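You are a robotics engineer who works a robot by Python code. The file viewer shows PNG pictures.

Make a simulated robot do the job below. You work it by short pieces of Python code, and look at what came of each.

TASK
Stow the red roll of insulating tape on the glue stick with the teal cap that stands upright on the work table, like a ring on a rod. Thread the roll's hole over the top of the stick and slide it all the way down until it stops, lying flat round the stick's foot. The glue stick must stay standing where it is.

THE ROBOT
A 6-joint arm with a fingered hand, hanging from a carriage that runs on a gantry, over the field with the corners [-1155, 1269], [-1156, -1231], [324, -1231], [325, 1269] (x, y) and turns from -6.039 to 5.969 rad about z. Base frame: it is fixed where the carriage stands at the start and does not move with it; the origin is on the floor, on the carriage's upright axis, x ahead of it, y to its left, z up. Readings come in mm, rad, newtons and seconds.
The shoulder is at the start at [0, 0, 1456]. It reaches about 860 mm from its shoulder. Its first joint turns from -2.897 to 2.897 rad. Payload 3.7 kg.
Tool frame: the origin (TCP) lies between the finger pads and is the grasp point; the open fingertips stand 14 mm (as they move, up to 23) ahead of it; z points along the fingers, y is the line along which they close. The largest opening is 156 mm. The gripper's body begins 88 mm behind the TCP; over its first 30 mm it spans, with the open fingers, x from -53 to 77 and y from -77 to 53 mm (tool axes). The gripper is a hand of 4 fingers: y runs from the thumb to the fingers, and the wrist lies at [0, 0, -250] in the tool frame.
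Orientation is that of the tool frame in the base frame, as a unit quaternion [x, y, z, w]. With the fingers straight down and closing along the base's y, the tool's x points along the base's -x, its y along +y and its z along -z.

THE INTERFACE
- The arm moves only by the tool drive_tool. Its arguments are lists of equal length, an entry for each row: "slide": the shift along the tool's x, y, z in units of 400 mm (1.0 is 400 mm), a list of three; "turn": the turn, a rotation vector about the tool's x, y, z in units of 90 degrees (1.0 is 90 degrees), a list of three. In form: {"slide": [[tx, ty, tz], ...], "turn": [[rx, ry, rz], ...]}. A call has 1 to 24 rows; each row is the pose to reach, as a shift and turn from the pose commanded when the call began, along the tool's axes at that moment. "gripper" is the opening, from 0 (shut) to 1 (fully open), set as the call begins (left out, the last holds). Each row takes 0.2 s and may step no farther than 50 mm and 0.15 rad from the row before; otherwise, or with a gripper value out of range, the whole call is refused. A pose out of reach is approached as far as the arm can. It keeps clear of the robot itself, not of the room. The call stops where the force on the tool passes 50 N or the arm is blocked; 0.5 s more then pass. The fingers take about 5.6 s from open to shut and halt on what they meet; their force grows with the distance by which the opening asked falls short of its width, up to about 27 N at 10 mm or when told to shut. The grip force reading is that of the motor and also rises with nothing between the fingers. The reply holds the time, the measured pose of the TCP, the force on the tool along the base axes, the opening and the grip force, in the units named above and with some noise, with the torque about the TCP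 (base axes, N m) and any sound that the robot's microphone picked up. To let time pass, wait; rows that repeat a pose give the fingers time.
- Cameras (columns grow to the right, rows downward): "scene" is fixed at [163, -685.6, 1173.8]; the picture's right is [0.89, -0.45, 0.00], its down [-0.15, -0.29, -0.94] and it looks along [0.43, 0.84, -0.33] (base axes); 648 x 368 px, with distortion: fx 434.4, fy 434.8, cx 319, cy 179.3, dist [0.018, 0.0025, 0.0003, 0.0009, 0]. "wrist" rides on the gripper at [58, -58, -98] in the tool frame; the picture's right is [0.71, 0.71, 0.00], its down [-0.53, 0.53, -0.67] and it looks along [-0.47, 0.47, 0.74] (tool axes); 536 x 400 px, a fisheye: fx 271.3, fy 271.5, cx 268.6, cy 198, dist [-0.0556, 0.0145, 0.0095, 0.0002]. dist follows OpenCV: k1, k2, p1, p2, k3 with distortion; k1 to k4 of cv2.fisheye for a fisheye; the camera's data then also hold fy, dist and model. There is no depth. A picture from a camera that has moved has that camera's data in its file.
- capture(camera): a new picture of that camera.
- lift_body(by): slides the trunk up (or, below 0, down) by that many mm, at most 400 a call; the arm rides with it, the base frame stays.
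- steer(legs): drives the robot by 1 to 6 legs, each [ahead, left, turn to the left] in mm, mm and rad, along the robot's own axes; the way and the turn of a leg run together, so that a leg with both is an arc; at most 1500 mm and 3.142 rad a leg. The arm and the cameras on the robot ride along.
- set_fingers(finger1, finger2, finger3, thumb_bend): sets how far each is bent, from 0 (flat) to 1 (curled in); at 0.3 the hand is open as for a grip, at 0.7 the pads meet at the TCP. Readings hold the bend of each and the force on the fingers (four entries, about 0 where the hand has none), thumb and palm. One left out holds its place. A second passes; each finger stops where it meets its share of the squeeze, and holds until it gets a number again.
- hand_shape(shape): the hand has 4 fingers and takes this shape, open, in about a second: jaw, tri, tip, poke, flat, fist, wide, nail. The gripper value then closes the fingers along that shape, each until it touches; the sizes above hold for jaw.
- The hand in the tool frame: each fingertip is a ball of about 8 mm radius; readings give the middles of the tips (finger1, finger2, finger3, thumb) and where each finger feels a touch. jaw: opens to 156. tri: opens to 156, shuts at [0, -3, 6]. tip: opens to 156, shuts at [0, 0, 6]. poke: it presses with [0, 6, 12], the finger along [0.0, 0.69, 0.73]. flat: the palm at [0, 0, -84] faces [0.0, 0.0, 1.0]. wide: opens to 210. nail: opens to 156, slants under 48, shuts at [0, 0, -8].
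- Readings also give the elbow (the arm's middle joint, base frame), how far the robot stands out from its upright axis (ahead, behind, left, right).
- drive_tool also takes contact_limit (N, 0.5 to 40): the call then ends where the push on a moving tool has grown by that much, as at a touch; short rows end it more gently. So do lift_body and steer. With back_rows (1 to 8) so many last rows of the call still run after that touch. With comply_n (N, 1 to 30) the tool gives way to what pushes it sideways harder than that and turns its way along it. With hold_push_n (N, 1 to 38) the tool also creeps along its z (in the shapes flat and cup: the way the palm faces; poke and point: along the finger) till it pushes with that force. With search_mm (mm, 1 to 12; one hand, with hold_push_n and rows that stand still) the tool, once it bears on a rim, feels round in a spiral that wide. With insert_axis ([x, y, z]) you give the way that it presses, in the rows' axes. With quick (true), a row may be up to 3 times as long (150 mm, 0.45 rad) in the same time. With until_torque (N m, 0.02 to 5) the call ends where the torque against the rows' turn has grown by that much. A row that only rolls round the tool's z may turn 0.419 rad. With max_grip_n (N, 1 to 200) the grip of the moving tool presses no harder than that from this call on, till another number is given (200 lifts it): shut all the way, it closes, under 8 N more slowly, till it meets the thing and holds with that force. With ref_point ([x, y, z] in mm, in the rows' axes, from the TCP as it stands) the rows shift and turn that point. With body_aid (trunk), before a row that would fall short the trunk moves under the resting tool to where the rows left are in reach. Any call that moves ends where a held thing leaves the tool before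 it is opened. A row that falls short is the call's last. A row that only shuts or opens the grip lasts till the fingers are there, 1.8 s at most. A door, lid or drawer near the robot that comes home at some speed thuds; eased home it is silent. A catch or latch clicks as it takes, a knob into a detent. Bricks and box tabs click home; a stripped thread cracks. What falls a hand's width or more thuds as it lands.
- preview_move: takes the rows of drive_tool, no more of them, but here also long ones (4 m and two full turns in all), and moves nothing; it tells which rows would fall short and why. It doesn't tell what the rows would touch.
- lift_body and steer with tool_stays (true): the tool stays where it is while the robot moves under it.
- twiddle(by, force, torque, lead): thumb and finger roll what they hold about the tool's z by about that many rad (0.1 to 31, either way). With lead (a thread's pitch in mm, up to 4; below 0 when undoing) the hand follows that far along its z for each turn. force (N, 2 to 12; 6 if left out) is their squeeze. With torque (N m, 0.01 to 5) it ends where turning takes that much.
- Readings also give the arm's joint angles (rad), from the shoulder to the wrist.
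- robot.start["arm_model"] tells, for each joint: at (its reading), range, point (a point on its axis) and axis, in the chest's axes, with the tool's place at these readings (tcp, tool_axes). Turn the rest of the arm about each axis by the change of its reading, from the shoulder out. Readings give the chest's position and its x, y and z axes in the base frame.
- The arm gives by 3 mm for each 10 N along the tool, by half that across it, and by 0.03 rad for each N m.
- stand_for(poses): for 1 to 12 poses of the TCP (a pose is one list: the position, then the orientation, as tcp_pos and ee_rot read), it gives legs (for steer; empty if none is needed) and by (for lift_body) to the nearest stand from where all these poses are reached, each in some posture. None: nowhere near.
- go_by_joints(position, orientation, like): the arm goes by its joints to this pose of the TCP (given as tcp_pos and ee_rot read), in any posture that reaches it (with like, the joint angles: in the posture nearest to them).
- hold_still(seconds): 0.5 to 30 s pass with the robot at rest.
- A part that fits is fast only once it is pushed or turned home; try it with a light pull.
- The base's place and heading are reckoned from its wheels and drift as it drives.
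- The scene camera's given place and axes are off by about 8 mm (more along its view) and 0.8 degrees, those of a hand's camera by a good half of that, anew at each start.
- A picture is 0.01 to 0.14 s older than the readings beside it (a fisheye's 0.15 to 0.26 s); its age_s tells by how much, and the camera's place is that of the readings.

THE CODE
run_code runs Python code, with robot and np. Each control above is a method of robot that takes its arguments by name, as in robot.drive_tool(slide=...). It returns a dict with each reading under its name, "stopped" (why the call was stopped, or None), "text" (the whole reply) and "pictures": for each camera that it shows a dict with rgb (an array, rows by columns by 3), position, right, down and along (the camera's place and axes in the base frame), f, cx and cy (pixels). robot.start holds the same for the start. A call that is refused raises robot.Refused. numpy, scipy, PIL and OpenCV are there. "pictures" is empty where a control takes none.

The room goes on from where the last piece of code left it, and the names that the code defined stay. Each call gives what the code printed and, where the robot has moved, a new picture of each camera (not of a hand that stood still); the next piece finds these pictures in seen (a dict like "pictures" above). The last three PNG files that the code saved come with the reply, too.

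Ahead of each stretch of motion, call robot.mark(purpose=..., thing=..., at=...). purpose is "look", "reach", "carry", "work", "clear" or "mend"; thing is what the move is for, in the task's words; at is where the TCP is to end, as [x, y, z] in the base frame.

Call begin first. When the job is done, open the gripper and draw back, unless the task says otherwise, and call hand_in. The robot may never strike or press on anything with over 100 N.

Request:
begin()

```text
The code runs in /workdir/runs/start0.
t: 0.0
tcp_pos: [428.8, 270.7, 1052.8]
ee_rot: [0.001, 1.0, 0.0, 0.0]
force: [-1.0, -0.6, 0.9]
ft_torque: [0.01, -0.02, -0.01]
gripper_width: 156.0
grasp_force: 0.0
shape: jaw
bend: [0.3, 0.3, 0.3, 0.3]
finger forces: [0.1, 0.0, 0.0, 0.0, 0.1, 0.1]
fingertips: [[85.9, 0.2, 5.9], [-0.4, 85.7, 6.6], [-86.7, 0.5, 5.9], [0.1, -86.2, 6.1]]
joint angles: [-0.562, 0.721, 0.0, 1.278, 0.0, -1.998, -1.009]
elbow: [211.1, 134.1, 1224.2]
trunk travel left (down, up): [-603.0, 76.0]
robot x, y, heading: [-0.3, 0.5, -0.008]
stands out: [523.0, 94.0, 365.0, 94.0]
chest position: [0.6, -0.3, 1455.4]
chest axes: [[1.0, 0.0, 0.0], [0.0, 1.0, 0.0], [0.0, 0.0, 1.0]]
at 0 s; pictures: scene, wrist
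```

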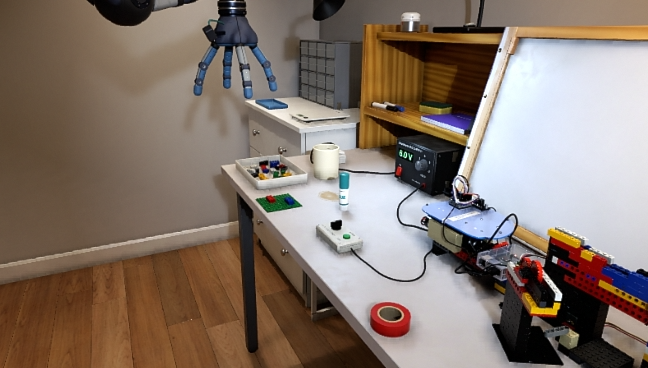

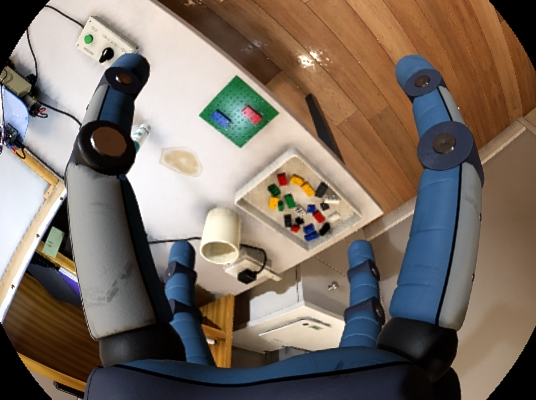

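```python
from PIL import Image
import cv2, json
S=robot.start
print({k:v for k,v in S.items() if k not in('pictures','text')})
for c,p in S['pictures'].items():
    print(c,{k:v for k,v in p.items() if k!='rgb'})
def crop(p,x0,y0,x1,y1,s,name):
    im=Image.fromarray(p['rgb'][y0:y1,x0:x1]).resize(((x1-x0)*s,(y1-y0)*s),Image.BICUBIC); im.save(name)
sc=S['pictures']['scene']; wr=S['pictures']['wrist']
crop(sc,350,280,430,350,12,'a.png')
crop(sc,310,160,380,225,14,'b.png')
crop(wr,0,0,536,400,2,'c.png')
```

```text
{'stopped': None, 't': 0.0, 'tcp_pos': [428.8, 270.7, 1052.8], 'ee_rot': [0.001, 1.0, 0.0, 0.0], 'force': [-1.0, -0.6, 0.9], 'ft_torque': [0.01, -0.02, -0.01], 'gripper_width': 156.0, 'grasp_force': 0.0, 'shape': 'jaw', 'bend': [0.3, 0.3, 0.3, 0.3], 'finger forces': [0.1, 0.0, 0.0, 0.0, 0.1, 0.1], 'fingertips': [[85.9, 0.2, 5.9], [-0.4, 85.7, 6.6], [-86.7, 0.5, 5.9], [0.1, -86.2, 6.1]], 'joint angles': [-0.562, 0.721, 0.0, 1.278, 0.0, -1.998, -1.009], 'elbow': [211.1, 134.1, 1224.2], 'trunk travel left (down, up)': [-603.0, 76.0], 'robot x, y, heading': [-0.3, 0.5, -0.008], 'stands out': [523.0, 94.0, 365.0, 94.0], 'chest position': [0.6, -0.3, 1455.4], 'chest axes': [[1.0, 0.0, 0.0], [0.0, 1.0, 0.0], [0.0, 0.0, 1.0]], 'arm_model': {'at': [-0.56287, 0.72065, 0.0, 1.27741, 0.00035, -1.99788, -1.00828], 'range': [[-2.86234, 2.86234], [-1.15192, 2.16421], [0.0, 0.0], [0.03491, 2.56563], [-1.46608, 1.46608], [-2.00713, 2.00713], [-3.00197, 3.00197]], 'point': [[0.0, 0.0, 98.4], [0.0, 0.0, 0.0], [56.8, 35.9, -76.5], [211.7, 133.6, -231.8], [372.1, 234.8, -184.0], [428.5, 270.3, -153.7], [428.5, 270.3, -223.7]], 'axis': [[0.0, 0.0, -1.0], [0.5336, -0.8457, 0.0], [0.0, 0.0, 0.0], [0.5336, -0.8457, 0.0], [0.3505, 0.2211, -0.9101], [0.5334, -0.8459, -0.0001], [0.0001, 0.0002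, -1.0]], 'slides': [False, False, False, False, False, False, False], 'tcp': [428.5, 270.4, -404.1], 'tool_axes': [[-1.0, -0.0001, -0.0001], [-0.0001, 1.0, 0.0002], [0.0001, 0.0002, -1.0]]}}
scene {'position': array([ 163. , -685.6, 1173.8]), 'right': array([ 0.8927, -0.4507,  0.    ]), 'down': array([-0.1476, -0.2924, -0.9448]), 'along': array([ 0.4259,  0.8434, -0.3275]), 'f': 434.4, 'cx': 319.0, 'cy': 179.3, 'fy': 434.8, 'dist': array([0.018 , 0.0025, 0.0003, 0.0009, 0.    ]), 'model': 'radial', 'age_s': 0.018}
wrist {'position': array([ 369. ,  211.2, 1150.1]), 'right': array([-0.7064,  0.7079,  0.0012]), 'down': array([0.5272, 0.5249, 0.6683]), 'along': array([ 0.4724,  0.4726, -0.7439]), 'f': 271.3, 'cx': 268.6, 'cy': 198.0, 'fy': 271.5, 'dist': array([-0.0556,  0.0145,  0.0095,  0.0002]), 'model': 'fisheye', 'age_s': 0.231}
at 0 s; pictures: a.png, b.png, c.png
```

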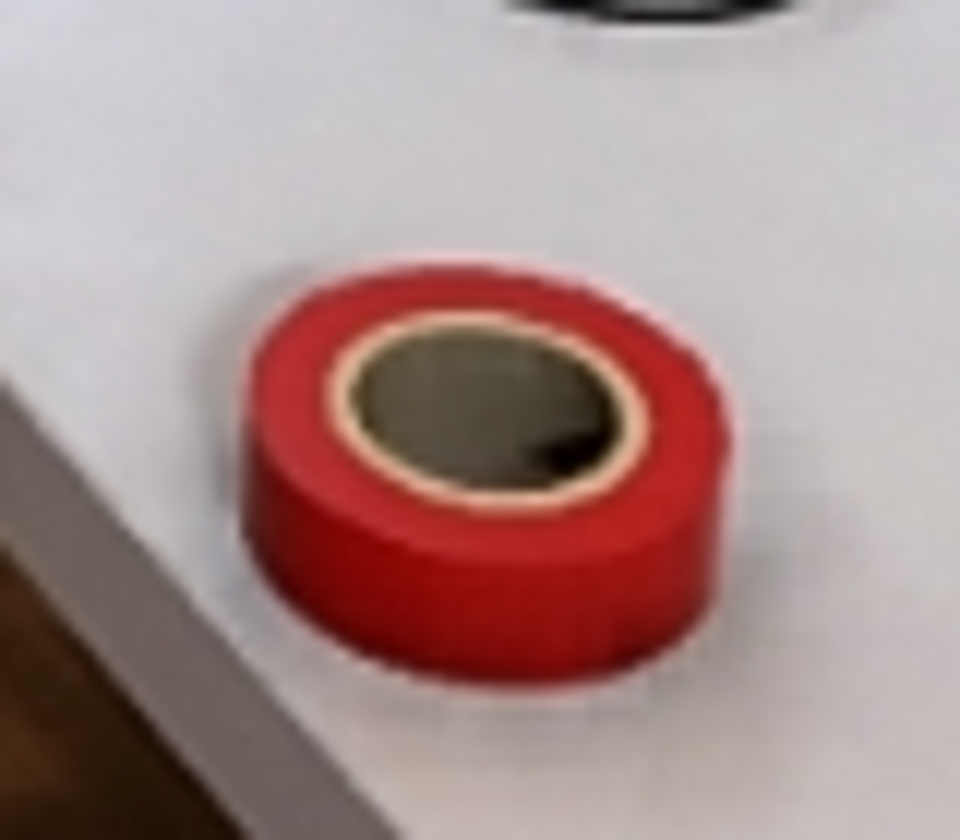

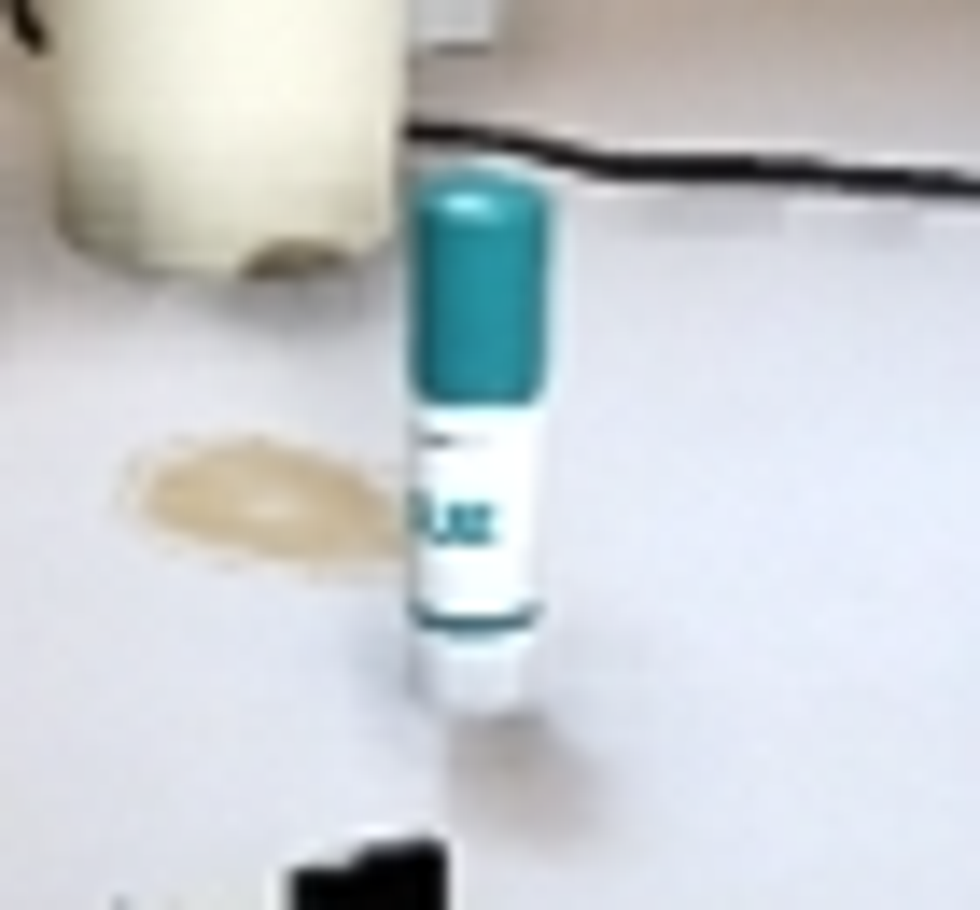

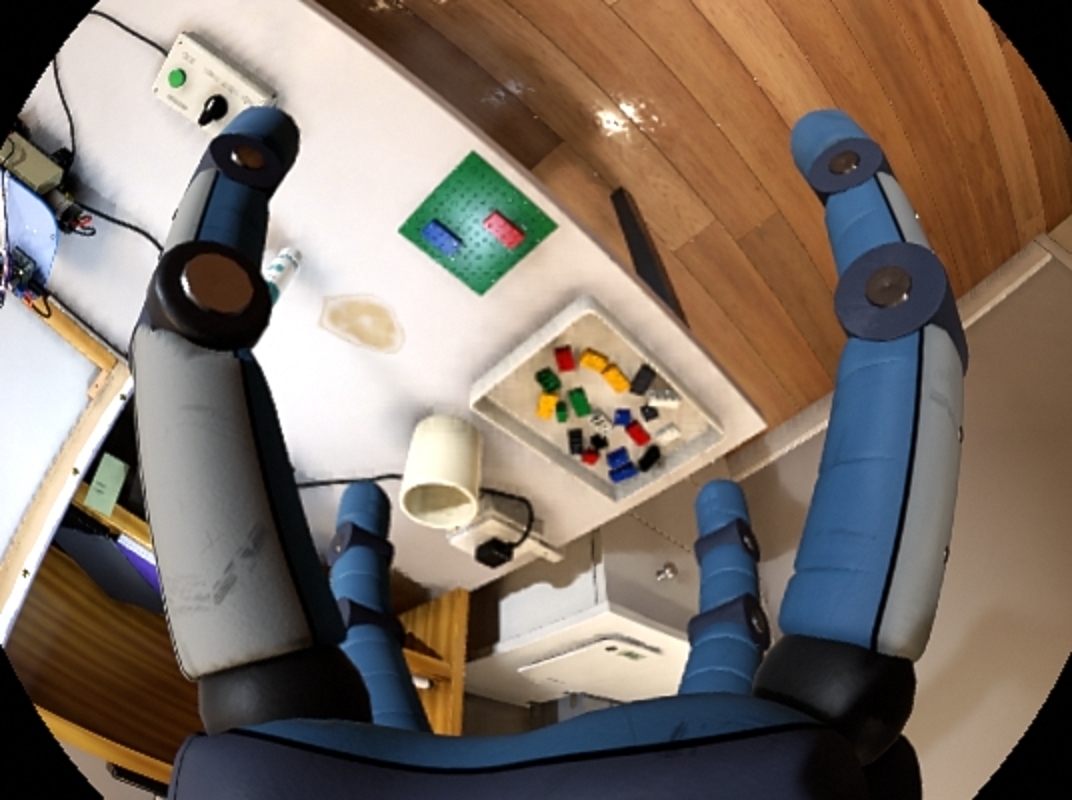

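```python
from scipy.spatial.transform import Rotation as Rot
from scipy.optimize import least_squares
def KK(p): return np.array([[p['f'],0,p['cx']],[0,p['fy'],p['cy']],[0,0,1.]])
def RR(p): return np.array([p['right'],p['down'],p['along']],float)
def ray(p,uv):
    uv=np.array(uv,float).reshape(-1,1,2)
    if p['model']=='fisheye': n=cv2.fisheye.undistortPoints(uv,KK(p),np.array(p['dist'],float))
    else: n=cv2.undistortPoints(uv,KK(p),np.array(p['dist'],float))
    n=n.reshape(-1,2); d=np.c_[n,np.ones(len(n))]@RR(p)
    d/=np.linalg.norm(d,axis=1)[:,None]
    return d if len(d)>1 else d[0]
def proj(p,X):
    X=np.array(X,float).reshape(-1,3); c=(X-np.array(p['position']))@RR(p).T
    if p['model']=='fisheye':
        r=np.hypot(c[:,0],c[:,1]); th=np.arctan2(r,c[:,2]); k=p['dist']
        td=th*(1+k[0]*th**2+k[1]*th**4+k[2]*th**6+k[3]*th**8)
        s=td/np.maximum(r,1e-9)
        return np.c_[p['f']*c[:,0]*s+p['cx'],p['fy']*c[:,1]*s+p['cy']]
    o,_=cv2.projectPoints(c.reshape(-1,1,3),np.zeros(3),np.zeros(3),KK(p),np.array(p['dist'],float))
    return o.reshape(-1,2)
def onz(p,uv,z):
    d=ray(p,uv); o=np.array(p['position'])
    if d.ndim==1: return o+d*(z-o[2])/d[2]
    return o+d*((z-o[2])/d[:,2])[:,None]
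def tri(obs):
    A=np.zeros((3,3));b=np.zeros(3)
    for p,uv in obs:
        d=ray(p,uv);M=np.eye(3)-np.outer(d,d);A+=M;b+=M@np.array(p['position'])
    X=np.linalg.solve(A,b)
    return X,[np.linalg.norm(np.cross(X-np.array(p['position']),ray(p,uv))) for p,uv in obs]
np.set_printoptions(precision=2,suppress=True)
crop(sc,215,140,375,260,6,'a.png')
crop(wr,60,0,290,160,5,'b.png')
```

```text
at 0 s; pictures: a.png, b.png
```

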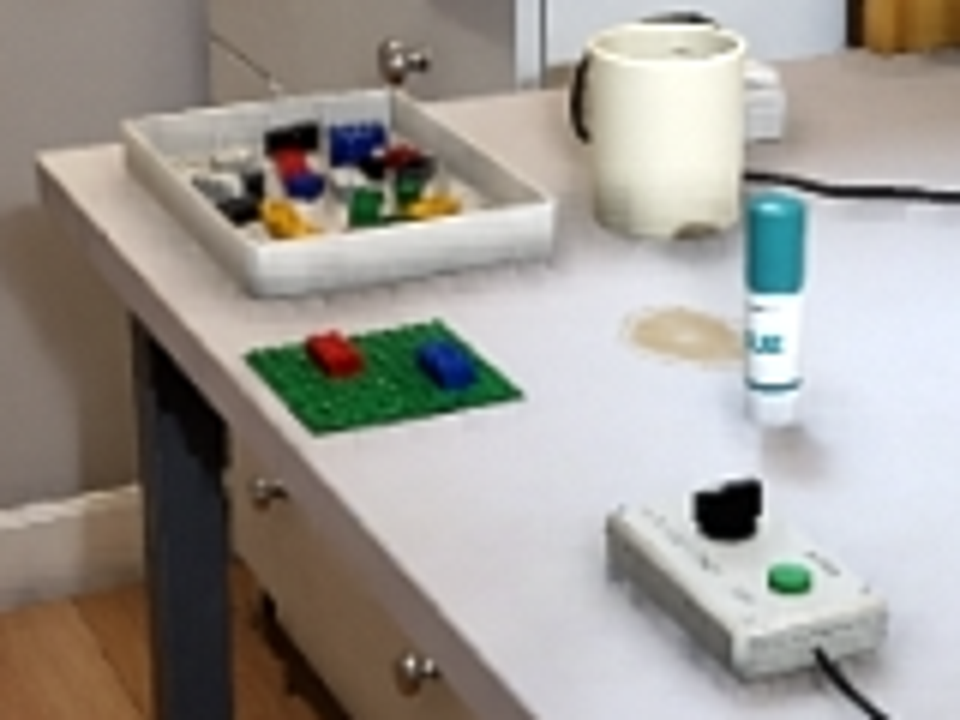

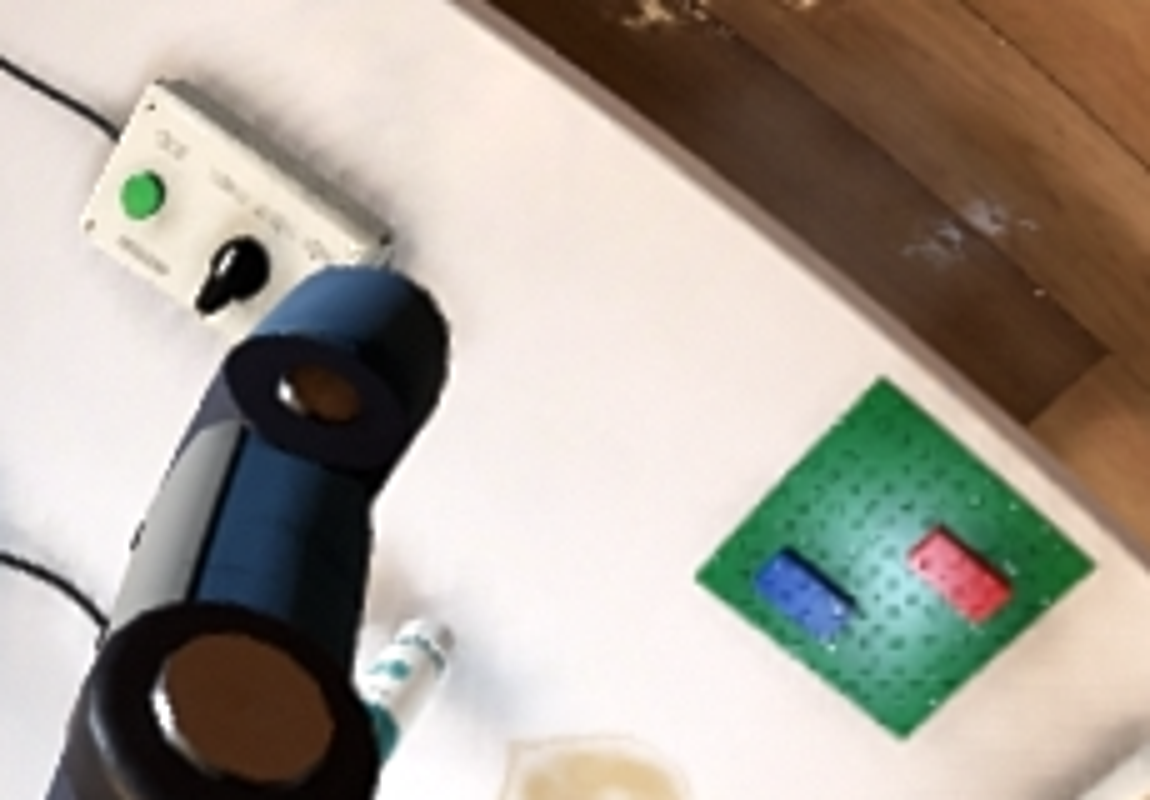

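```python
def px(x0,y0,s,u,v): return (x0+u/s-0.5,y0+v/s-0.5)
A=lambda u,v:px(215,140,6,u,v); B=lambda u,v:px(60,0,5,u,v)
pairs={'p1':(A(316,436),B(882,374)),'p2':(A(243,355),B(1098,566)),'p3':(A(440,320),B(902,742)),'p4':(A(526,397),B(694,577)),
'btn':(A(789,574),B(141,196)),'corner':(A(36,153),px(0,0,2,767,428))}
for k,(a,b) in pairs.items(): print(k,*tri([(sc,a),(wr,b)]))
for z in (740,750,760):
    print(z,'foot',onz(sc,px(310,160,14,472,690),z),onz(wr,B(425,645),z))
    T=lambda u,v:px(350,280,12,u,v)
    pts=onz(sc,[T(243,400),T(732,435),T(450,262),T(520,562),T(350,400),T(622,420),T(487,408)],z+19)
    print(pts, np.linalg.norm(pts[0]-pts[1]),np.linalg.norm(pts[4]-pts[5]))
```

```text
p1 [488.33 254.07 744.69] [np.float64(5.523455369900888), np.float64(5.523455369900921)]
p2 [488.67 348.16 747.2 ] [np.float64(5.9423448685026585), np.float64(5.942344868502579)]
p3 [584.06 349.19 745.93] [np.float64(5.609637676544579), np.float64(5.609637676544657)]
p4 [584.43 254.92 742.8 ] [np.float64(5.231024870443605), np.float64(5.231024870443673)]
btn [577.29  15.57 768.08] [np.float64(2.680445635332865), np.float64(2.6804456353327035)]
corner [481.04 678.19 751.38] [np.float64(7.848601028171125), np.float64(7.848601028171182)]
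740 foot [678.88 199.02 740.  ] [668.35 192.95 740.  ]
[[ 488.84 -214.07  759.  ]
 [ 540.54 -247.94  759.  ]
 [ 530.07 -201.33  759.  ]
 [ 501.6  -256.31  759.  ]
 [ 501.15 -220.23  759.  ]
 [ 529.9  -239.21  759.  ]
 [ 515.92 -229.47  759.  ]] 61.80312675654925 34.44903369319129
750 foot [666.99 178.63 750.  ] [661.05 193.4  750.  ]
[[ 480.99 -225.43  769.  ]
 [ 531.44 -258.49  769.  ]
 [ 521.22 -213.    769.  ]
 [ 493.43 -266.66  769.  ]
 [ 493.   -231.44  769.  ]
 [ 521.05 -249.97  769.  ]
 [ 507.41 -240.46  769.  ]] 60.3131767383104 33.618536256036215
760 foot [655.09 158.24 760.  ] [653.75 193.84 760.  ]
[[ 473.13 -236.8   779.  ]
 [ 522.34 -269.04  779.  ]
 [ 512.37 -224.68  779.  ]
 [ 485.27 -277.01  779.  ]
 [ 484.84 -242.66  779.  ]
 [ 512.21 -260.73  779.  ]
 [ 498.91 -251.46  779.  ]] 58.82322672007144 32.788038818881205
at 0 s; pictures: none, as the robot has not moved
```

```python
zt=745
for n,uv in dict(towerL=(493,325),towerF=(510,361),wbfoot=(546,255),shelf=(360,148),robot=(430,250),mug=(326,177),box1=(318,237),box2=(362,249),psu=(432,197)).items(): print(n,onz(sc,uv,zt))
foot=onz(sc,px(310,160,14,472,690),zt); 
for h in (80,90,95,100,105): print(h,(proj(sc,foot+[0,0,h])[0]+.5-[310,160])*14)
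print(foot, np.linalg.norm(foot+[0,0,80]-sc['position'])*135/14/434)
def q_of(yaw): return (Rot.from_euler('z',yaw)*Rot.from_quat([0,1,0,0])).as_quat()
q=list(q_of(np.radians(-80)))
print(robot.stand_for(poses=[[511,-235,770]+q,[511,-235,850]+q,[666,192,900]+q,[666,192,770]+q]))
```

```text
towerL [ 651.79 -307.21  745.  ]
towerF [ 612.51 -372.13  745.  ]
wbfoot [ 917.43 -197.23  745.  ]
shelf [1023.44  672.51  745.  ]
robot [724.45 -78.12 745.  ]
mug [749.44 428.19 745.  ]
box1 [545.8   77.31 745.  ]
box2 [602.29 -12.13 745.  ]
psu [926.74 151.8  745.  ]
80 [480.78 269.23]
90 [481.85 215.22]
95 [482.39 188.1 ]
100 [482.92 160.89]
105 [483.47 133.59]
[672.93 188.82 745.  ] 23.788485731075344
{'stopped': None, 'text': 'legs: None\nby: None', 'legs': None, 'by': None, 'pictures': {}}
at 0 s; pictures: scene, wrist
```

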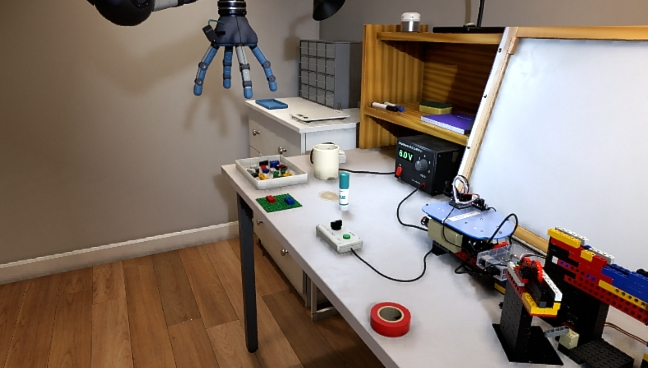

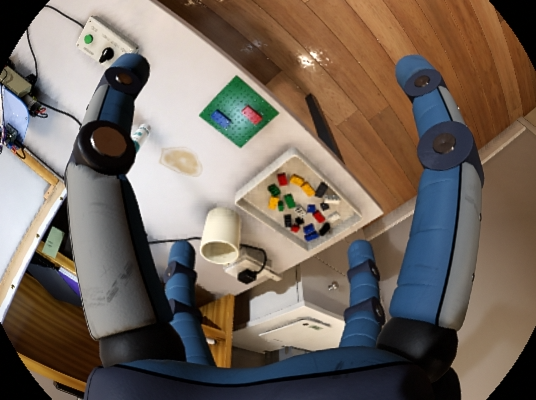

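```python
for ps in ([[511,-235,770]],[[511,-235,770],[511,-235,850]],[[666,192,770]],[[666,192,770],[666,192,890]],[[511,-235,770],[666,192,770]],[[511,-235,770],[666,192,770],[666,192,880]]):
    r=robot.stand_for(poses=[p+q for p in ps]); print(ps,r['legs'],r['by'])
P0=np.array(S['tcp_pos']); R0=Rot.from_quat([0,1,0,0])
az=np.arctan2(P0[1],P0[0])
for h in (400,440,480,500):
    for v in (200,230,336,366,400):
        T=np.array([h*np.cos(az),h*np.sin(az),1456-250-v])
        r=robot.preview_move(slide=[list(R0.inv().apply(T-P0)/400)],turn=[[0,0,0]])
        print(h,v,r['text'][:200].replace('\n',' | '))
```

```text
[[511, -235, 770]] [[150.0, -75.0, 0.0]] -200.0
[[511, -235, 770], [511, -235, 850]] [[225.0, -75.0, 0.0]] -100.0
[[666, 192, 770]] [[300.0, 0.0, 0.0]] -200.0
[[666, 192, 770], [666, 192, 890]] None None
[[511, -235, 770], [666, 192, 770]] [[321.3, 75.0, 0.0]] -100.0
[[511, -235, 770], [666, 192, 770], [666, 192, 880]] [[300.0, 0.0, 0.0]] -100.0
400 200 would fall short: row 1 (row 1: joint 5 at its end (1 is at the shoulder); short by 106.0 mm and 0.0 rad; the last pose is in reach with the trunk moved by 50.0 mm; with body_aid the robot looks for a
400 230 would fall short: row 1 (row 1: joint 5 at its end (1 is at the shoulder); short by 99.0 mm and 0.0 rad; another posture of the arm reaches the last pose; with body_aid the robot looks for a place fro
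400 336 every row is in reach | fingertips at the last pose, as now bent (base frame): [[252.0, 213.0, 863.0], [338.0, 299.0, 863.0], [424.0, 213.0, 863.0], [338.0, 127.0, 863.0]]
400 366 every row is in reach | fingertips at the last pose, as now bent (base frame): [[252.0, 213.0, 833.0], [338.0, 299.0, 833.0], [424.0, 213.0, 833.0], [338.0, 127.0, 833.0]]
400 400 every row is in reach | fingertips at the last pose, as now bent (base frame): [[252.0, 213.0, 799.0], [338.0, 299.0, 799.0], [424.0, 213.0, 799.0], [338.0, 127.0, 799.0]]
440 200 would fall short: row 1 (row 1: joint 5 at its end (1 is at the shoulder); short by 60.0 mm and 0.0 rad; the last pose is in reach with the trunk moved by 50.0 mm; with body_aid the robot looks for a 
440 230 every row is in reach | fingertips at the last pose, as now bent (base frame): [[286.0, 235.0, 969.0], [372.0, 321.0, 969.0], [458.0, 235.0, 969.0], [372.0, 149.0, 969.0]]
440 336 every row is in reach | fingertips at the last pose, as now bent (base frame): [[286.0, 235.0, 863.0], [372.0, 321.0, 863.0], [458.0, 235.0, 863.0], [372.0, 149.0, 863.0]]
440 366 every row is in reach | fingertips at the last pose, as now bent (base frame): [[286.0, 235.0, 833.0], [372.0, 321.0, 833.0], [458.0, 235.0, 833.0], [372.0, 149.0, 833.0]]
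440 400 every row is in reach | fingertips at the last pose, as now bent (base frame): [[286.0, 235.0, 799.0], [372.0, 321.0, 799.0], [458.0, 235.0, 799.0], [372.0, 149.0, 799.0]]
480 200 every row is in reach | fingertips at the last pose, as now bent (base frame): [[320.0, 256.0, 999.0], [406.0, 342.0, 999.0], [492.0, 256.0, 999.0], [406.0, 170.0, 999.0]]
480 230 every row is in reach | fingertips at the last pose, as now bent (base frame): [[320.0, 256.0, 969.0], [406.0, 342.0, 969.0], [492.0, 256.0, 969.0], [406.0, 170.0, 969.0]]
480 336 every row is in reach | fingertips at the last pose, as now bent (base frame): [[320.0, 256.0, 863.0], [406.0, 342.0, 863.0], [492.0, 256.0, 863.0], [406.0, 170.0, 863.0]]
480 366 every row is in reach | fingertips at the last pose, as now bent (base frame): [[320.0, 256.0, 833.0], [406.0, 342.0, 833.0], [492.0, 256.0, 833.0], [406.0, 170.0, 833.0]]
480 400 would fall short: row 1 (row 1: the arm is stretched; short by 31.0 mm and 0.0 rad; the last pose is in reach with the trunk moved by -100.0 mm; with body_aid the robot looks for a place from which th
500 200 every row is in reach | fingertips at the last pose, as now bent (base frame): [[336.0, 267.0, 999.0], [422.0, 353.0, 999.0], [508.0, 267.0, 999.0], [422.0, 181.0, 999.0]]
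500 230 every row is in reach | fingertips at the last pose, as now bent (base frame): [[336.0, 267.0, 969.0], [422.0, 353.0, 969.0], [508.0, 267.0, 969.0], [422.0, 181.0, 969.0]]
500 336 every row is in reach | fingertips at the last pose, as now bent (base frame): [[336.0, 267.0, 863.0], [422.0, 353.0, 863.0], [508.0, 267.0, 863.0], [422.0, 181.0, 863.0]]
500 366 would fall short: row 1 (row 1: the arm is stretched; short by 21.0 mm and 0.0 rad; the last pose is in reach with the trunk moved by -100.0 mm; with body_aid the robot looks for a place from which th
500 400 would fall short: row 1 (row 1: the arm is stretched; short by 54.0 mm and 0.0 rad; the last pose is in reach with the trunk moved by -150.0 mm; with body_aid the robot looks for a place from which th
at 0 s; pictures: scene, wrist
```

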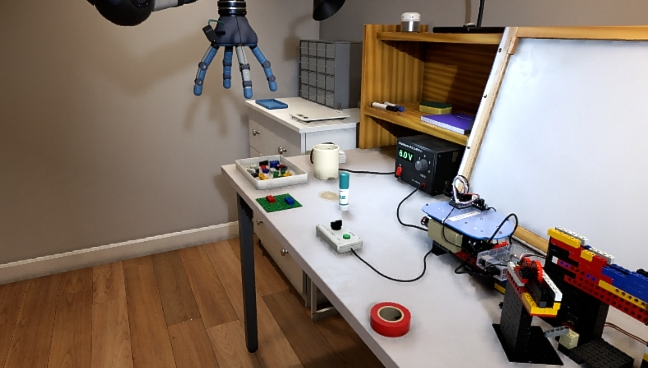

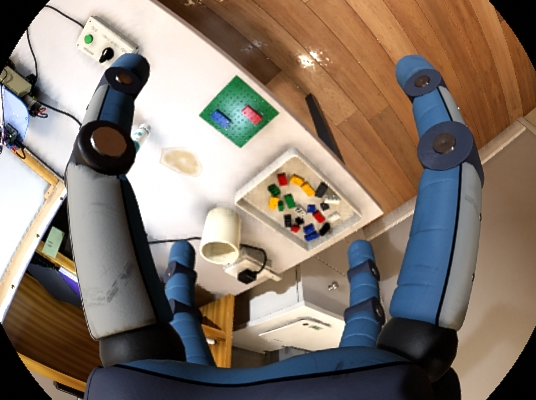

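```python
def show(r):
    for k in ('stopped','t','tcp_pos','ee_rot','force','ft_torque','gripper_width','grasp_force','finger forces','fingertips','joint angles','robot x, y, heading','chest position'): print(k,r.get(k))
views=[dict(p=wr,pos=np.array(S['tcp_pos']),q=np.array(S['ee_rot']))]
th=np.radians(-81)
M=np.array([[np.sin(th),-(1-np.cos(th))],[1-np.cos(th),np.sin(th)]])/th
al=np.linalg.solve(M,[185,130]); print(al)
robot.mark(purpose='reach',thing='red roll of insulating tape',at=[511,-235,770])
r=robot.steer(legs=[[float(al[0]),float(al[1]),float(th)]])
print(r['text'])
```

```text
[ 61.22 238.36]
t: 3.9
tcp_pos: [522.3, -245.4, 1052.0]
ee_rot: [0.645, 0.764, 0.0, -0.001]
force: [0.6, 0.0, -0.3]
ft_torque: [-0.01, 0.03, -0.03]
gripper_width: 156.0
grasp_force: 0.0
shape: jaw
bend: [0.3, 0.3, 0.3, 0.3]
finger forces: [0.1, 0.0, 0.1, 0.1, 0.0, 0.0]
fingertips: [[85.9, 0.2, 5.9], [-0.4, 85.7, 6.6], [-86.7, 0.5, 5.9], [0.1, -86.2, 6.1]]
joint angles: [-0.562, 0.721, 0.0, 1.278, 0.0, -1.998, -1.009]
elbow: [354.1, -56.0, 1223.3]
trunk travel left (down, up): [-603.0, 76.0]
robot x, y, heading: [185.8, 131.4, -1.403]
stands out: [523.0, 94.0, 365.0, 94.0]
chest position: [184.7, 131.1, 1455.8]
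chest axes: [[0.1691, -0.9856, 0.0], [0.9856, 0.1691, 0.0], [0.0, 0.0, 1.0]]
at 4 s; pictures: scene, wrist
```

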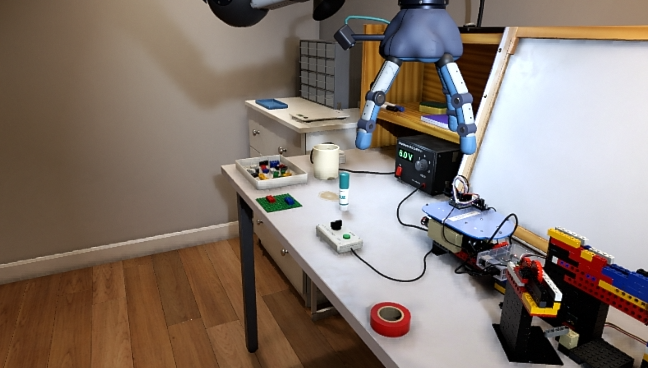

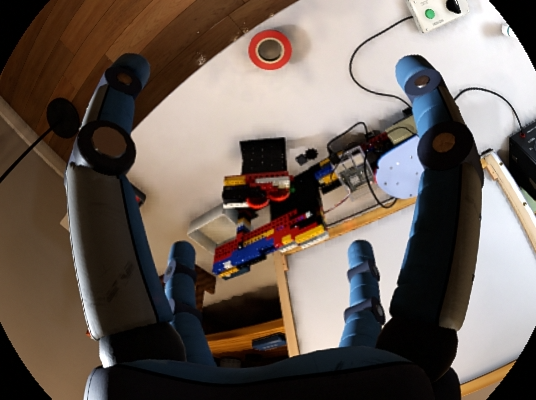

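```python
def snap(cam='wrist',n=4):
    rs=[robot.capture(camera=cam) for _ in range(n)]
    ps=[x['pictures'][cam] for x in rs]
    p=dict(ps[-1]); p['rgb']=np.mean([x['rgb'] for x in ps],0).round().astype(np.uint8)
    for k in ('position','right','down','along'): p[k]=np.mean([x[k] for x in ps],0)
    p['all']=np.array([np.r_[x['position'],x['along']] for x in ps]); p['r']=[{k:v for k,v in x.items() if k!='pictures'} for x in rs]
    return p
w1=snap(); s1=snap('scene')
np.set_printoptions(precision=4,suppress=True)
print(w1['all']); print(w1['r'][0])
print(onz(w1,(269.5,49),764))
r=robot.lift_body(by=-90); show(r)
w2=snap(); print(w2['all'])
```

```text
[[ 453.9    -199.6    1151.1       0.5461   -0.3853   -0.7439]
 [ 453.9    -199.6    1151.1       0.5461   -0.3853   -0.7439]
 [ 453.9    -199.6    1151.1       0.5461   -0.3853   -0.7439]
 [ 453.9    -199.6    1151.1       0.5461   -0.3853   -0.7439]]
{'stopped': None, 'text': 'taken', 'taken': ''}
[ 510.4414 -237.7714  764.    ]
stopped None
t 5.5
tcp_pos [524.2, -245.7, 962.8]
ee_rot [0.645, 0.764, 0.0, 0.0]
force [0.5, 0.3, 0.1]
ft_torque [0.02, -0.01, 0.0]
gripper_width 156.0
grasp_force 0.0
finger forces [0.0, 0.0, 0.2, 0.1, 0.0, 0.0]
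fingertips [[85.9, 0.2, 5.9], [-0.4, 85.7, 6.6], [-86.7, 0.5, 5.9], [0.1, -86.2, 6.1]]
joint angles [-0.564, 0.723, 0.0, 1.279, 0.0, -2.0, -1.009]
robot x, y, heading [185.9, 131.4, -1.403]
chest position [184.0, 132.0, 1366.3]
[[ 454.8    -198.9    1061.9       0.5457   -0.3864   -0.7436]
 [ 454.8    -198.9    1061.9       0.5457   -0.3864   -0.7436]
 [ 454.8    -198.9    1061.9       0.5457   -0.3864   -0.7436]
 [ 454.8    -198.9    1061.9       0.5457   -0.3864   -0.7436]]
at 6 s; pictures: scene, wrist
```

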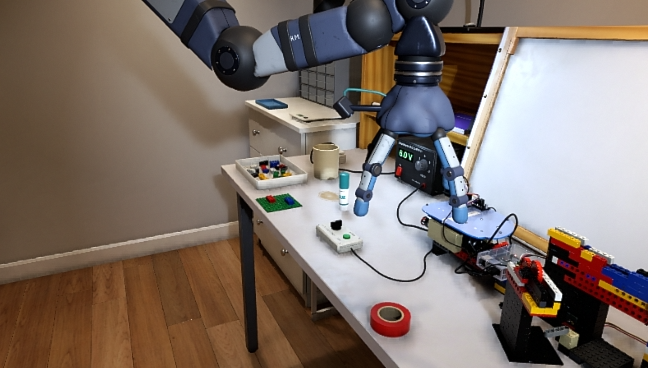

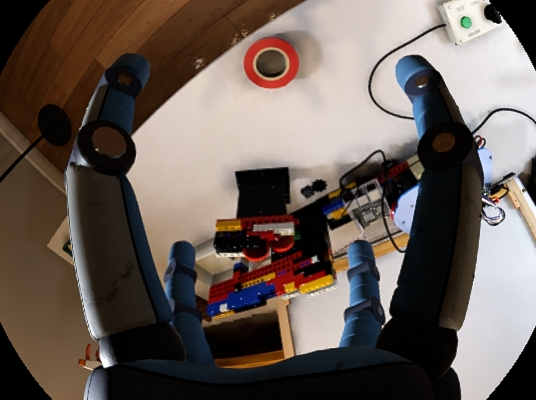

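```python
from scipy.ndimage import map_coordinates, gaussian_filter1d
from PIL import ImageDraw
np.set_printoptions(precision=2,suppress=True)
def samp(img,uv): return map_coordinates(img,[uv[:,1],uv[:,0]],order=1,mode='nearest')
def ring_edges(p,c,R,sign,w=4,angs=None,ch=1,minstep=25):
    # green channel step along radial lines; sign +1: grows outward
    img=p['rgb'][...,ch].astype(float); out=[]
    for a in (np.radians(np.arange(0,360,6)) if angs is None else np.radians(angs)):
        rr=np.linspace(R-w,R+w,81); X=np.array(c)+np.c_[rr*np.cos(a),rr*np.sin(a),0*rr]
        uv=proj(p,X); v=samp(img,uv)
        step=np.linalg.norm(uv[1]-uv[0]); g=gaussian_filter1d(v,0.6/step,order=1,mode='nearest')*sign/step
        i=g.argmax()
        if 3<i<77 and g[i]>minstep: out.append(uv[i])
    return np.array(out)
def circ(c,R,n=90):
    a=np.linspace(0,2*np.pi,n); return np.array(c)+np.c_[R*np.cos(a),R*np.sin(a),0*a]
def overlay(p,box,s,name,lines=(),pts=()):
    x0,y0,x1,y1=box
    im=Image.fromarray(p['rgb'][y0:y1,x0:x1]).resize(((x1-x0)*s,(y1-y0)*s),Image.BICUBIC); d=ImageDraw.Draw(im)
    for L in lines:
        uv=(proj(p,L)+.5-[x0,y0])*s; d.line([tuple(u) for u in uv],fill=(0,255,0),width=1)
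    for P in pts:
        for u in (np.array(P)+.5-[x0,y0])*s: d.ellipse([u[0]-1.5,u[1]-1.5,u[0]+1.5,u[1]+1.5],fill=(0,80,255))
    im.save(name)
def fitc(P):
    f=lambda x:np.hypot(P[:,0]-x[0],P[:,1]-x[1])-x[2]
    o=least_squares(f,[*P[:,:2].mean(0),20],loss='soft_l1',f_scale=.3); return o.x,np.median(abs(o.fun))
E={}
for n,p,uv in (('w1',w1,(269.5,49)),('w2',w2,(271.5,62)),('sc',sc,px(350,280,12,487,408))):
    c=onz(p,uv,764); e1=ring_edges(p,c,19.5,-1); e2=ring_edges(p,c,30.5,1)
    E[n]=(p,e1,e2); print(n,len(e1),len(e2),fitc(onz(p,e1,764)),fitc(onz(p,e2,764)))
overlay(w2,(230,25,315,100),11,'a.png',pts=E['w2'][1:])
```

```text
w1 60 56 (array([ 511.92, -238.7 ,   20.21]), np.float64(0.10990202594633303)) (array([ 511.25, -238.31,   30.76]), np.float64(0.26498720803796516))
w2 60 52 (array([ 513.2 , -237.49,   20.07]), np.float64(0.07444996474268528)) (array([ 512.71, -237.11,   30.56]), np.float64(0.18782182168051875))
sc 60 42 (array([ 511.75, -234.92,   20.38]), np.float64(0.19831073930383525)) (array([ 511.15, -235.39,   30.62]), np.float64(0.31223238682696497))
at 6 s; pictures: a.png
```

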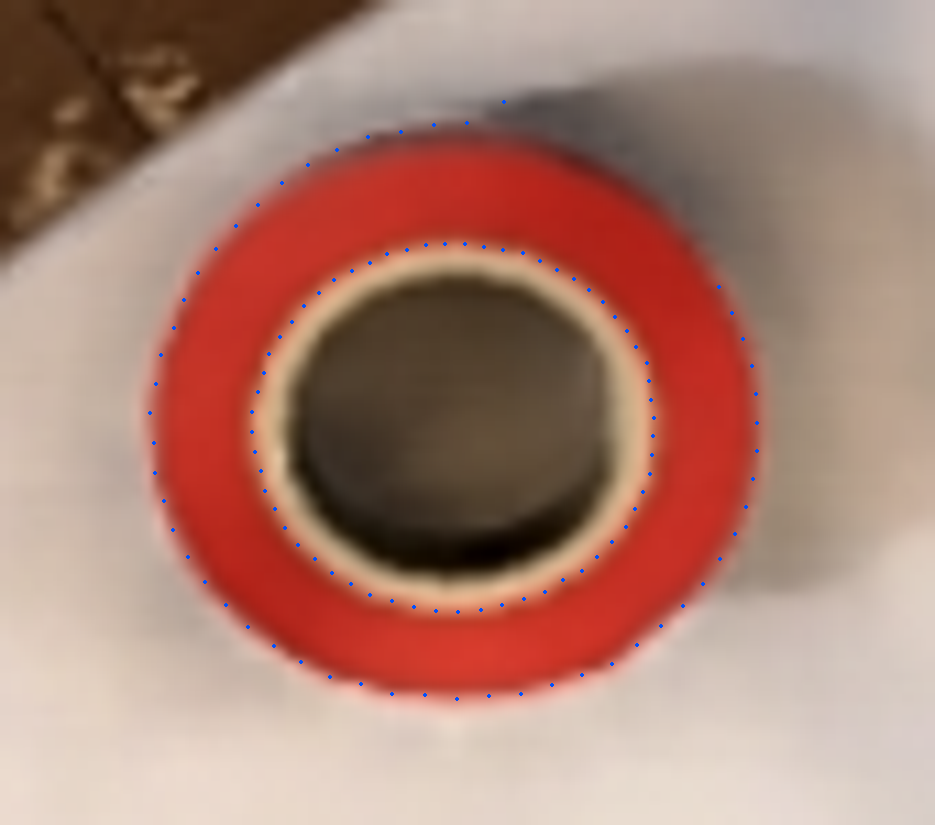

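```python
yaw=np.radians(-80.35); cmd=np.array([523.0,-245.7,962.8])
def Rt(y): return Rot.from_euler('z',y)*Rot.from_quat([0,1,0,0])
log=[]
def rows(P,Y=None):
    R=Rt(yaw); Y=[yaw]*len(P) if Y is None else Y
    return [list(map(float,R.inv().apply(np.array(p)-cmd)/400)) for p in P],[list(map(float,(R.inv()*Rt(y)).as_rotvec()/(np.pi/2))) for y in Y]
def path(P,Y=None,**kw):
    global cmd,yaw
    s,t=rows(P,Y); r=robot.drive_tool(slide=s,turn=t,**kw)
    if r['stopped'] is None:
        cmd=np.array(P[-1],float); yaw=yaw if Y is None else Y[-1]
    else: cmd=np.array(r['tcp_pos'])
    log.append((cmd.copy(),yaw,{k:v for k,v in r.items() if k!='pictures'})); return r
def line(T,n):
    u=np.arange(1,n+1)/n; u=u*u*(3-2*u); return [cmd+(np.array(T)-cmd)*k for k in u]
P=line([511.5,-238.5,822],11); s,t=rows(P+[[511.5,-238.5,765]]); print(robot.preview_move(slide=s,turn=t)['text'])
r=path(P,gripper=0.58); show(r)
w3=snap(); s3=snap('scene')
```

```text
every row is in reach
fingertips at the last pose, as now bent (base frame): [[497.0, -153.0, 758.0], [597.0, -223.0, 758.0], [527.0, -323.0, 758.0], [427.0, -253.0, 758.0]]
stopped None
t 8.2
tcp_pos [512.8, -237.6, 823.2]
ee_rot [0.645, 0.764, 0.0, -0.001]
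force [-0.2, -0.6, 0.1]
ft_torque [-0.01, -0.02, -0.01]
gripper_width 90.5
grasp_force 0.0
finger forces [0.0, 0.1, 0.1, 0.0, 0.1, 0.1]
fingertips [[53.1, 0.4, 6.4], [0.5, 52.6, 6.0], [-52.6, 0.3, 6.3], [0.1, -52.9, 7.3]]
joint angles [-0.557, 0.634, 0.0, 0.916, -0.002, -1.55, -1.012]
robot x, y, heading [185.9, 131.4, -1.403]
chest position [184.0, 132.0, 1366.3]
at 8 s; pictures: scene, wrist
```

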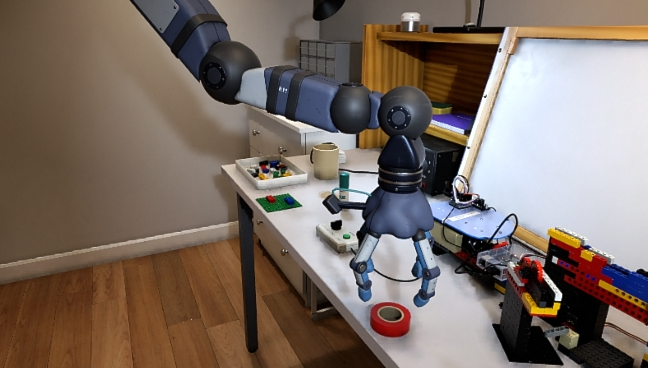

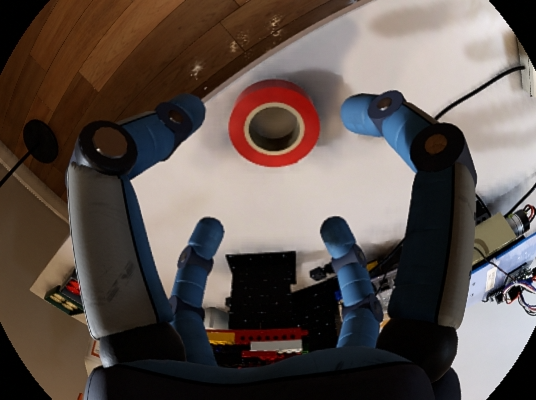

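```python
c=onz(w3,(274,128),764); e1=ring_edges(w3,c,20,-1,w=2.5); e2=ring_edges(w3,c,30.5,1,w=2.5,angs=np.arange(-115,46,5)); e0=ring_edges(w3,c,17,1,w=2)
E['w3']=(w3,e1,e2)
for z in (758,761,764,767,770):
    print(z,[fitc(onz(E[n][0],E[n][1],z))[0] for n in ('w1','w2','w3','sc')], fitc(onz(w3,e2,z))[0],fitc(onz(w3,e0,z))[0])
overlay(w3,(150,60,400,270),4,'a.png',pts=[e0,e1,e2])
overlay(s3,(335,250,450,345),9,'b.png')
```

```text
758 [array([ 512.82, -239.3 ,   20.52]), array([ 514.37, -238.26,   20.47]), array([ 515.41, -235.67,   20.3 ]), array([ 516.86, -228.32,   20.67])] [ 515.26 -235.63   30.83] [ 515.34 -235.58   17.13]
761 [array([ 512.37, -239.  ,   20.36]), array([ 513.78, -237.88,   20.27]), array([ 514.1 , -234.82,   19.93]), array([ 514.31, -231.62,   20.53])] [ 513.96 -234.78   30.26] [ 514.04 -234.73   16.82]
764 [array([ 511.92, -238.7 ,   20.21]), array([ 513.2 , -237.49,   20.07]), array([ 512.8 , -233.97,   19.55]), array([ 511.75, -234.92,   20.38])] [ 512.66 -233.93   29.69] [ 512.73 -233.88   16.5 ]
767 [array([ 511.47, -238.4 ,   20.05]), array([ 512.61, -237.1 ,   19.87]), array([ 511.49, -233.12,   19.18]), array([ 509.2 , -238.22,   20.23])] [ 511.36 -233.08   29.12] [ 511.43 -233.03   16.18]
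770 [array([ 511.02, -238.09,   19.89]), array([ 512.02, -236.71,   19.66]), array([ 510.19, -232.27,   18.8 ]), array([ 506.65, -241.52,   20.08])] [ 510.05 -232.23   28.55] [ 510.12 -232.19   15.87]
at 8 s; pictures: a.png, b.png
```

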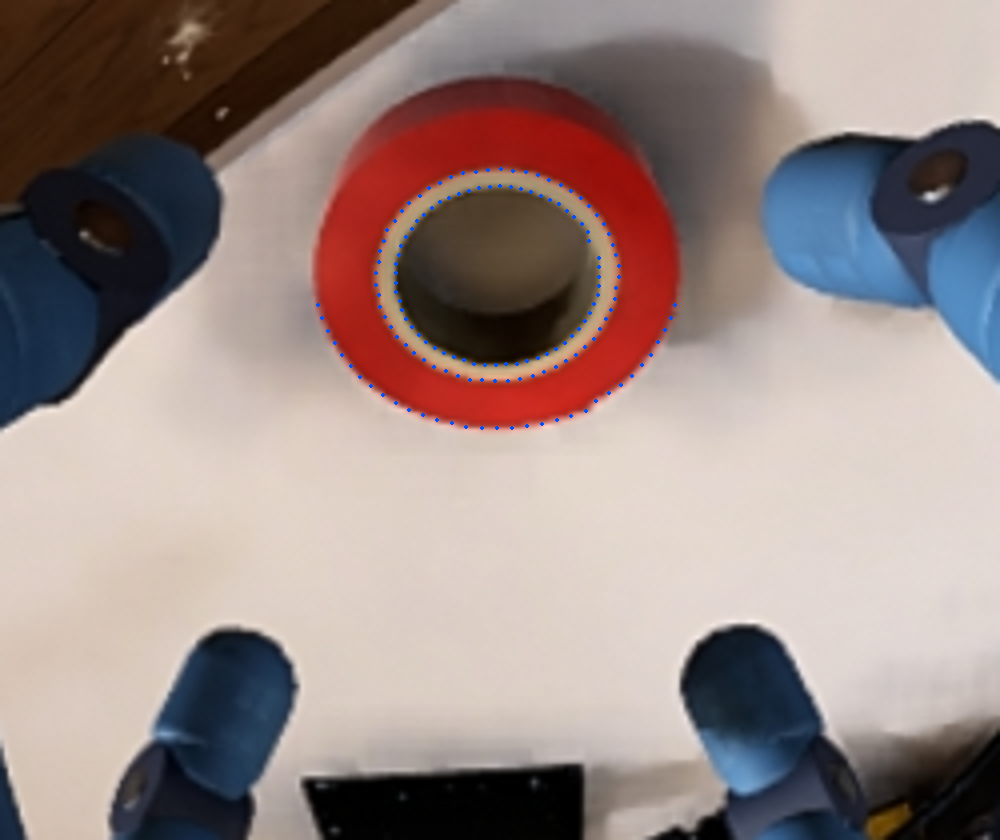

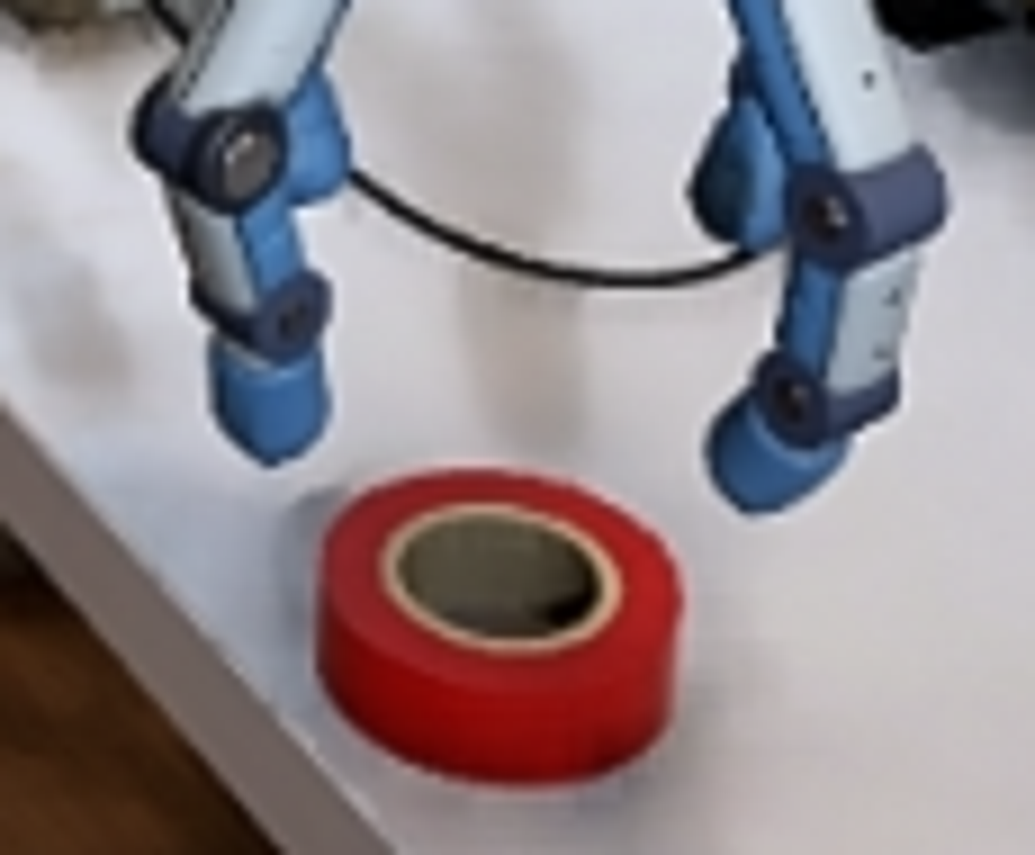

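```python
# nominal camera in tool frame
Cn=np.array([58.,-58,-98])
Rn=np.array([Rt(np.radians(-80.35)).inv().apply(np.mean([w[k] for w in (w1,w2,w3)],0)) for k in ('right','down','along')])
print(Rn.round(4).tolist())
for w,pos in ((wr,S['tcp_pos']),(w1,[522.3,-245.4,1052.0]),(w2,[524.2,-245.7,962.8]),(w3,[512.8,-237.6,823.2])):
    R=Rt(0 if w is wr else yaw); print(R.inv().apply(w['position']-np.array(pos)))
a_=np.arcsin(0.7438); ca,sa=np.cos(a_),np.sin(a_); h=np.sqrt(.5)
Rn=np.array([[h,h,0],[-h*sa,h*sa,-ca],[-h*ca,h*ca,sa]])
def toolcam(p,m=np.zeros(6)):
    o=dict(p); Rm=Rot.from_rotvec(np.radians(m[3:])).as_matrix()@Rn
    o['position']=Cn+m[:3]; o['right'],o['down'],o['along']=Rm; return o
def sphere_outline(p,c,R,n=60):
    d=np.array(c)-p['position']; L=np.linalg.norm(d); d/=L
    e1=np.cross(p['down'],d); e1/=np.linalg.norm(e1); e2=np.cross(d,e1)
    a=np.linspace(0,2*np.pi,n); return np.array(c)-d*R*R/L+np.sqrt(R*R-R**4/L/L)*(np.outer(np.cos(a),e1)+np.outer(np.sin(a),e2))
def tips(r_,z=6.2): return np.array([[r_,0,z],[0,r_,z],[-r_,0,z],[0,-r_,z]])
t3=toolcam(w3); overlay(t3,(150,60,400,270),4,'a.png',lines=[sphere_outline(t3,c,8) for c in tips(53)])
t2=toolcam(w2); overlay(t2,(90,40,450,290),3,'b.png',lines=[sphere_outline(t2,c,8) for c in tips(86)])
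overlay(s3,(335,250,450,345),9,'c.png',lines=[sphere_outline(s3,c,8) for c in Rt(yaw).apply(tips(53))+[512.3,-238,822.7]])
```

```text
[[0.7084, 0.7058, 0.0007], [-0.5246, 0.5273, -0.6684], [-0.4721, 0.4732, 0.7438]]
[ 59.8 -59.5 -97.3]
[ 56.62 -59.75 -99.1 ]
[ 57.77 -60.57 -99.1 ]
[ 58.62 -59.01 -97.  ]
at 8 s; pictures: a.png, b.png, c.png
```

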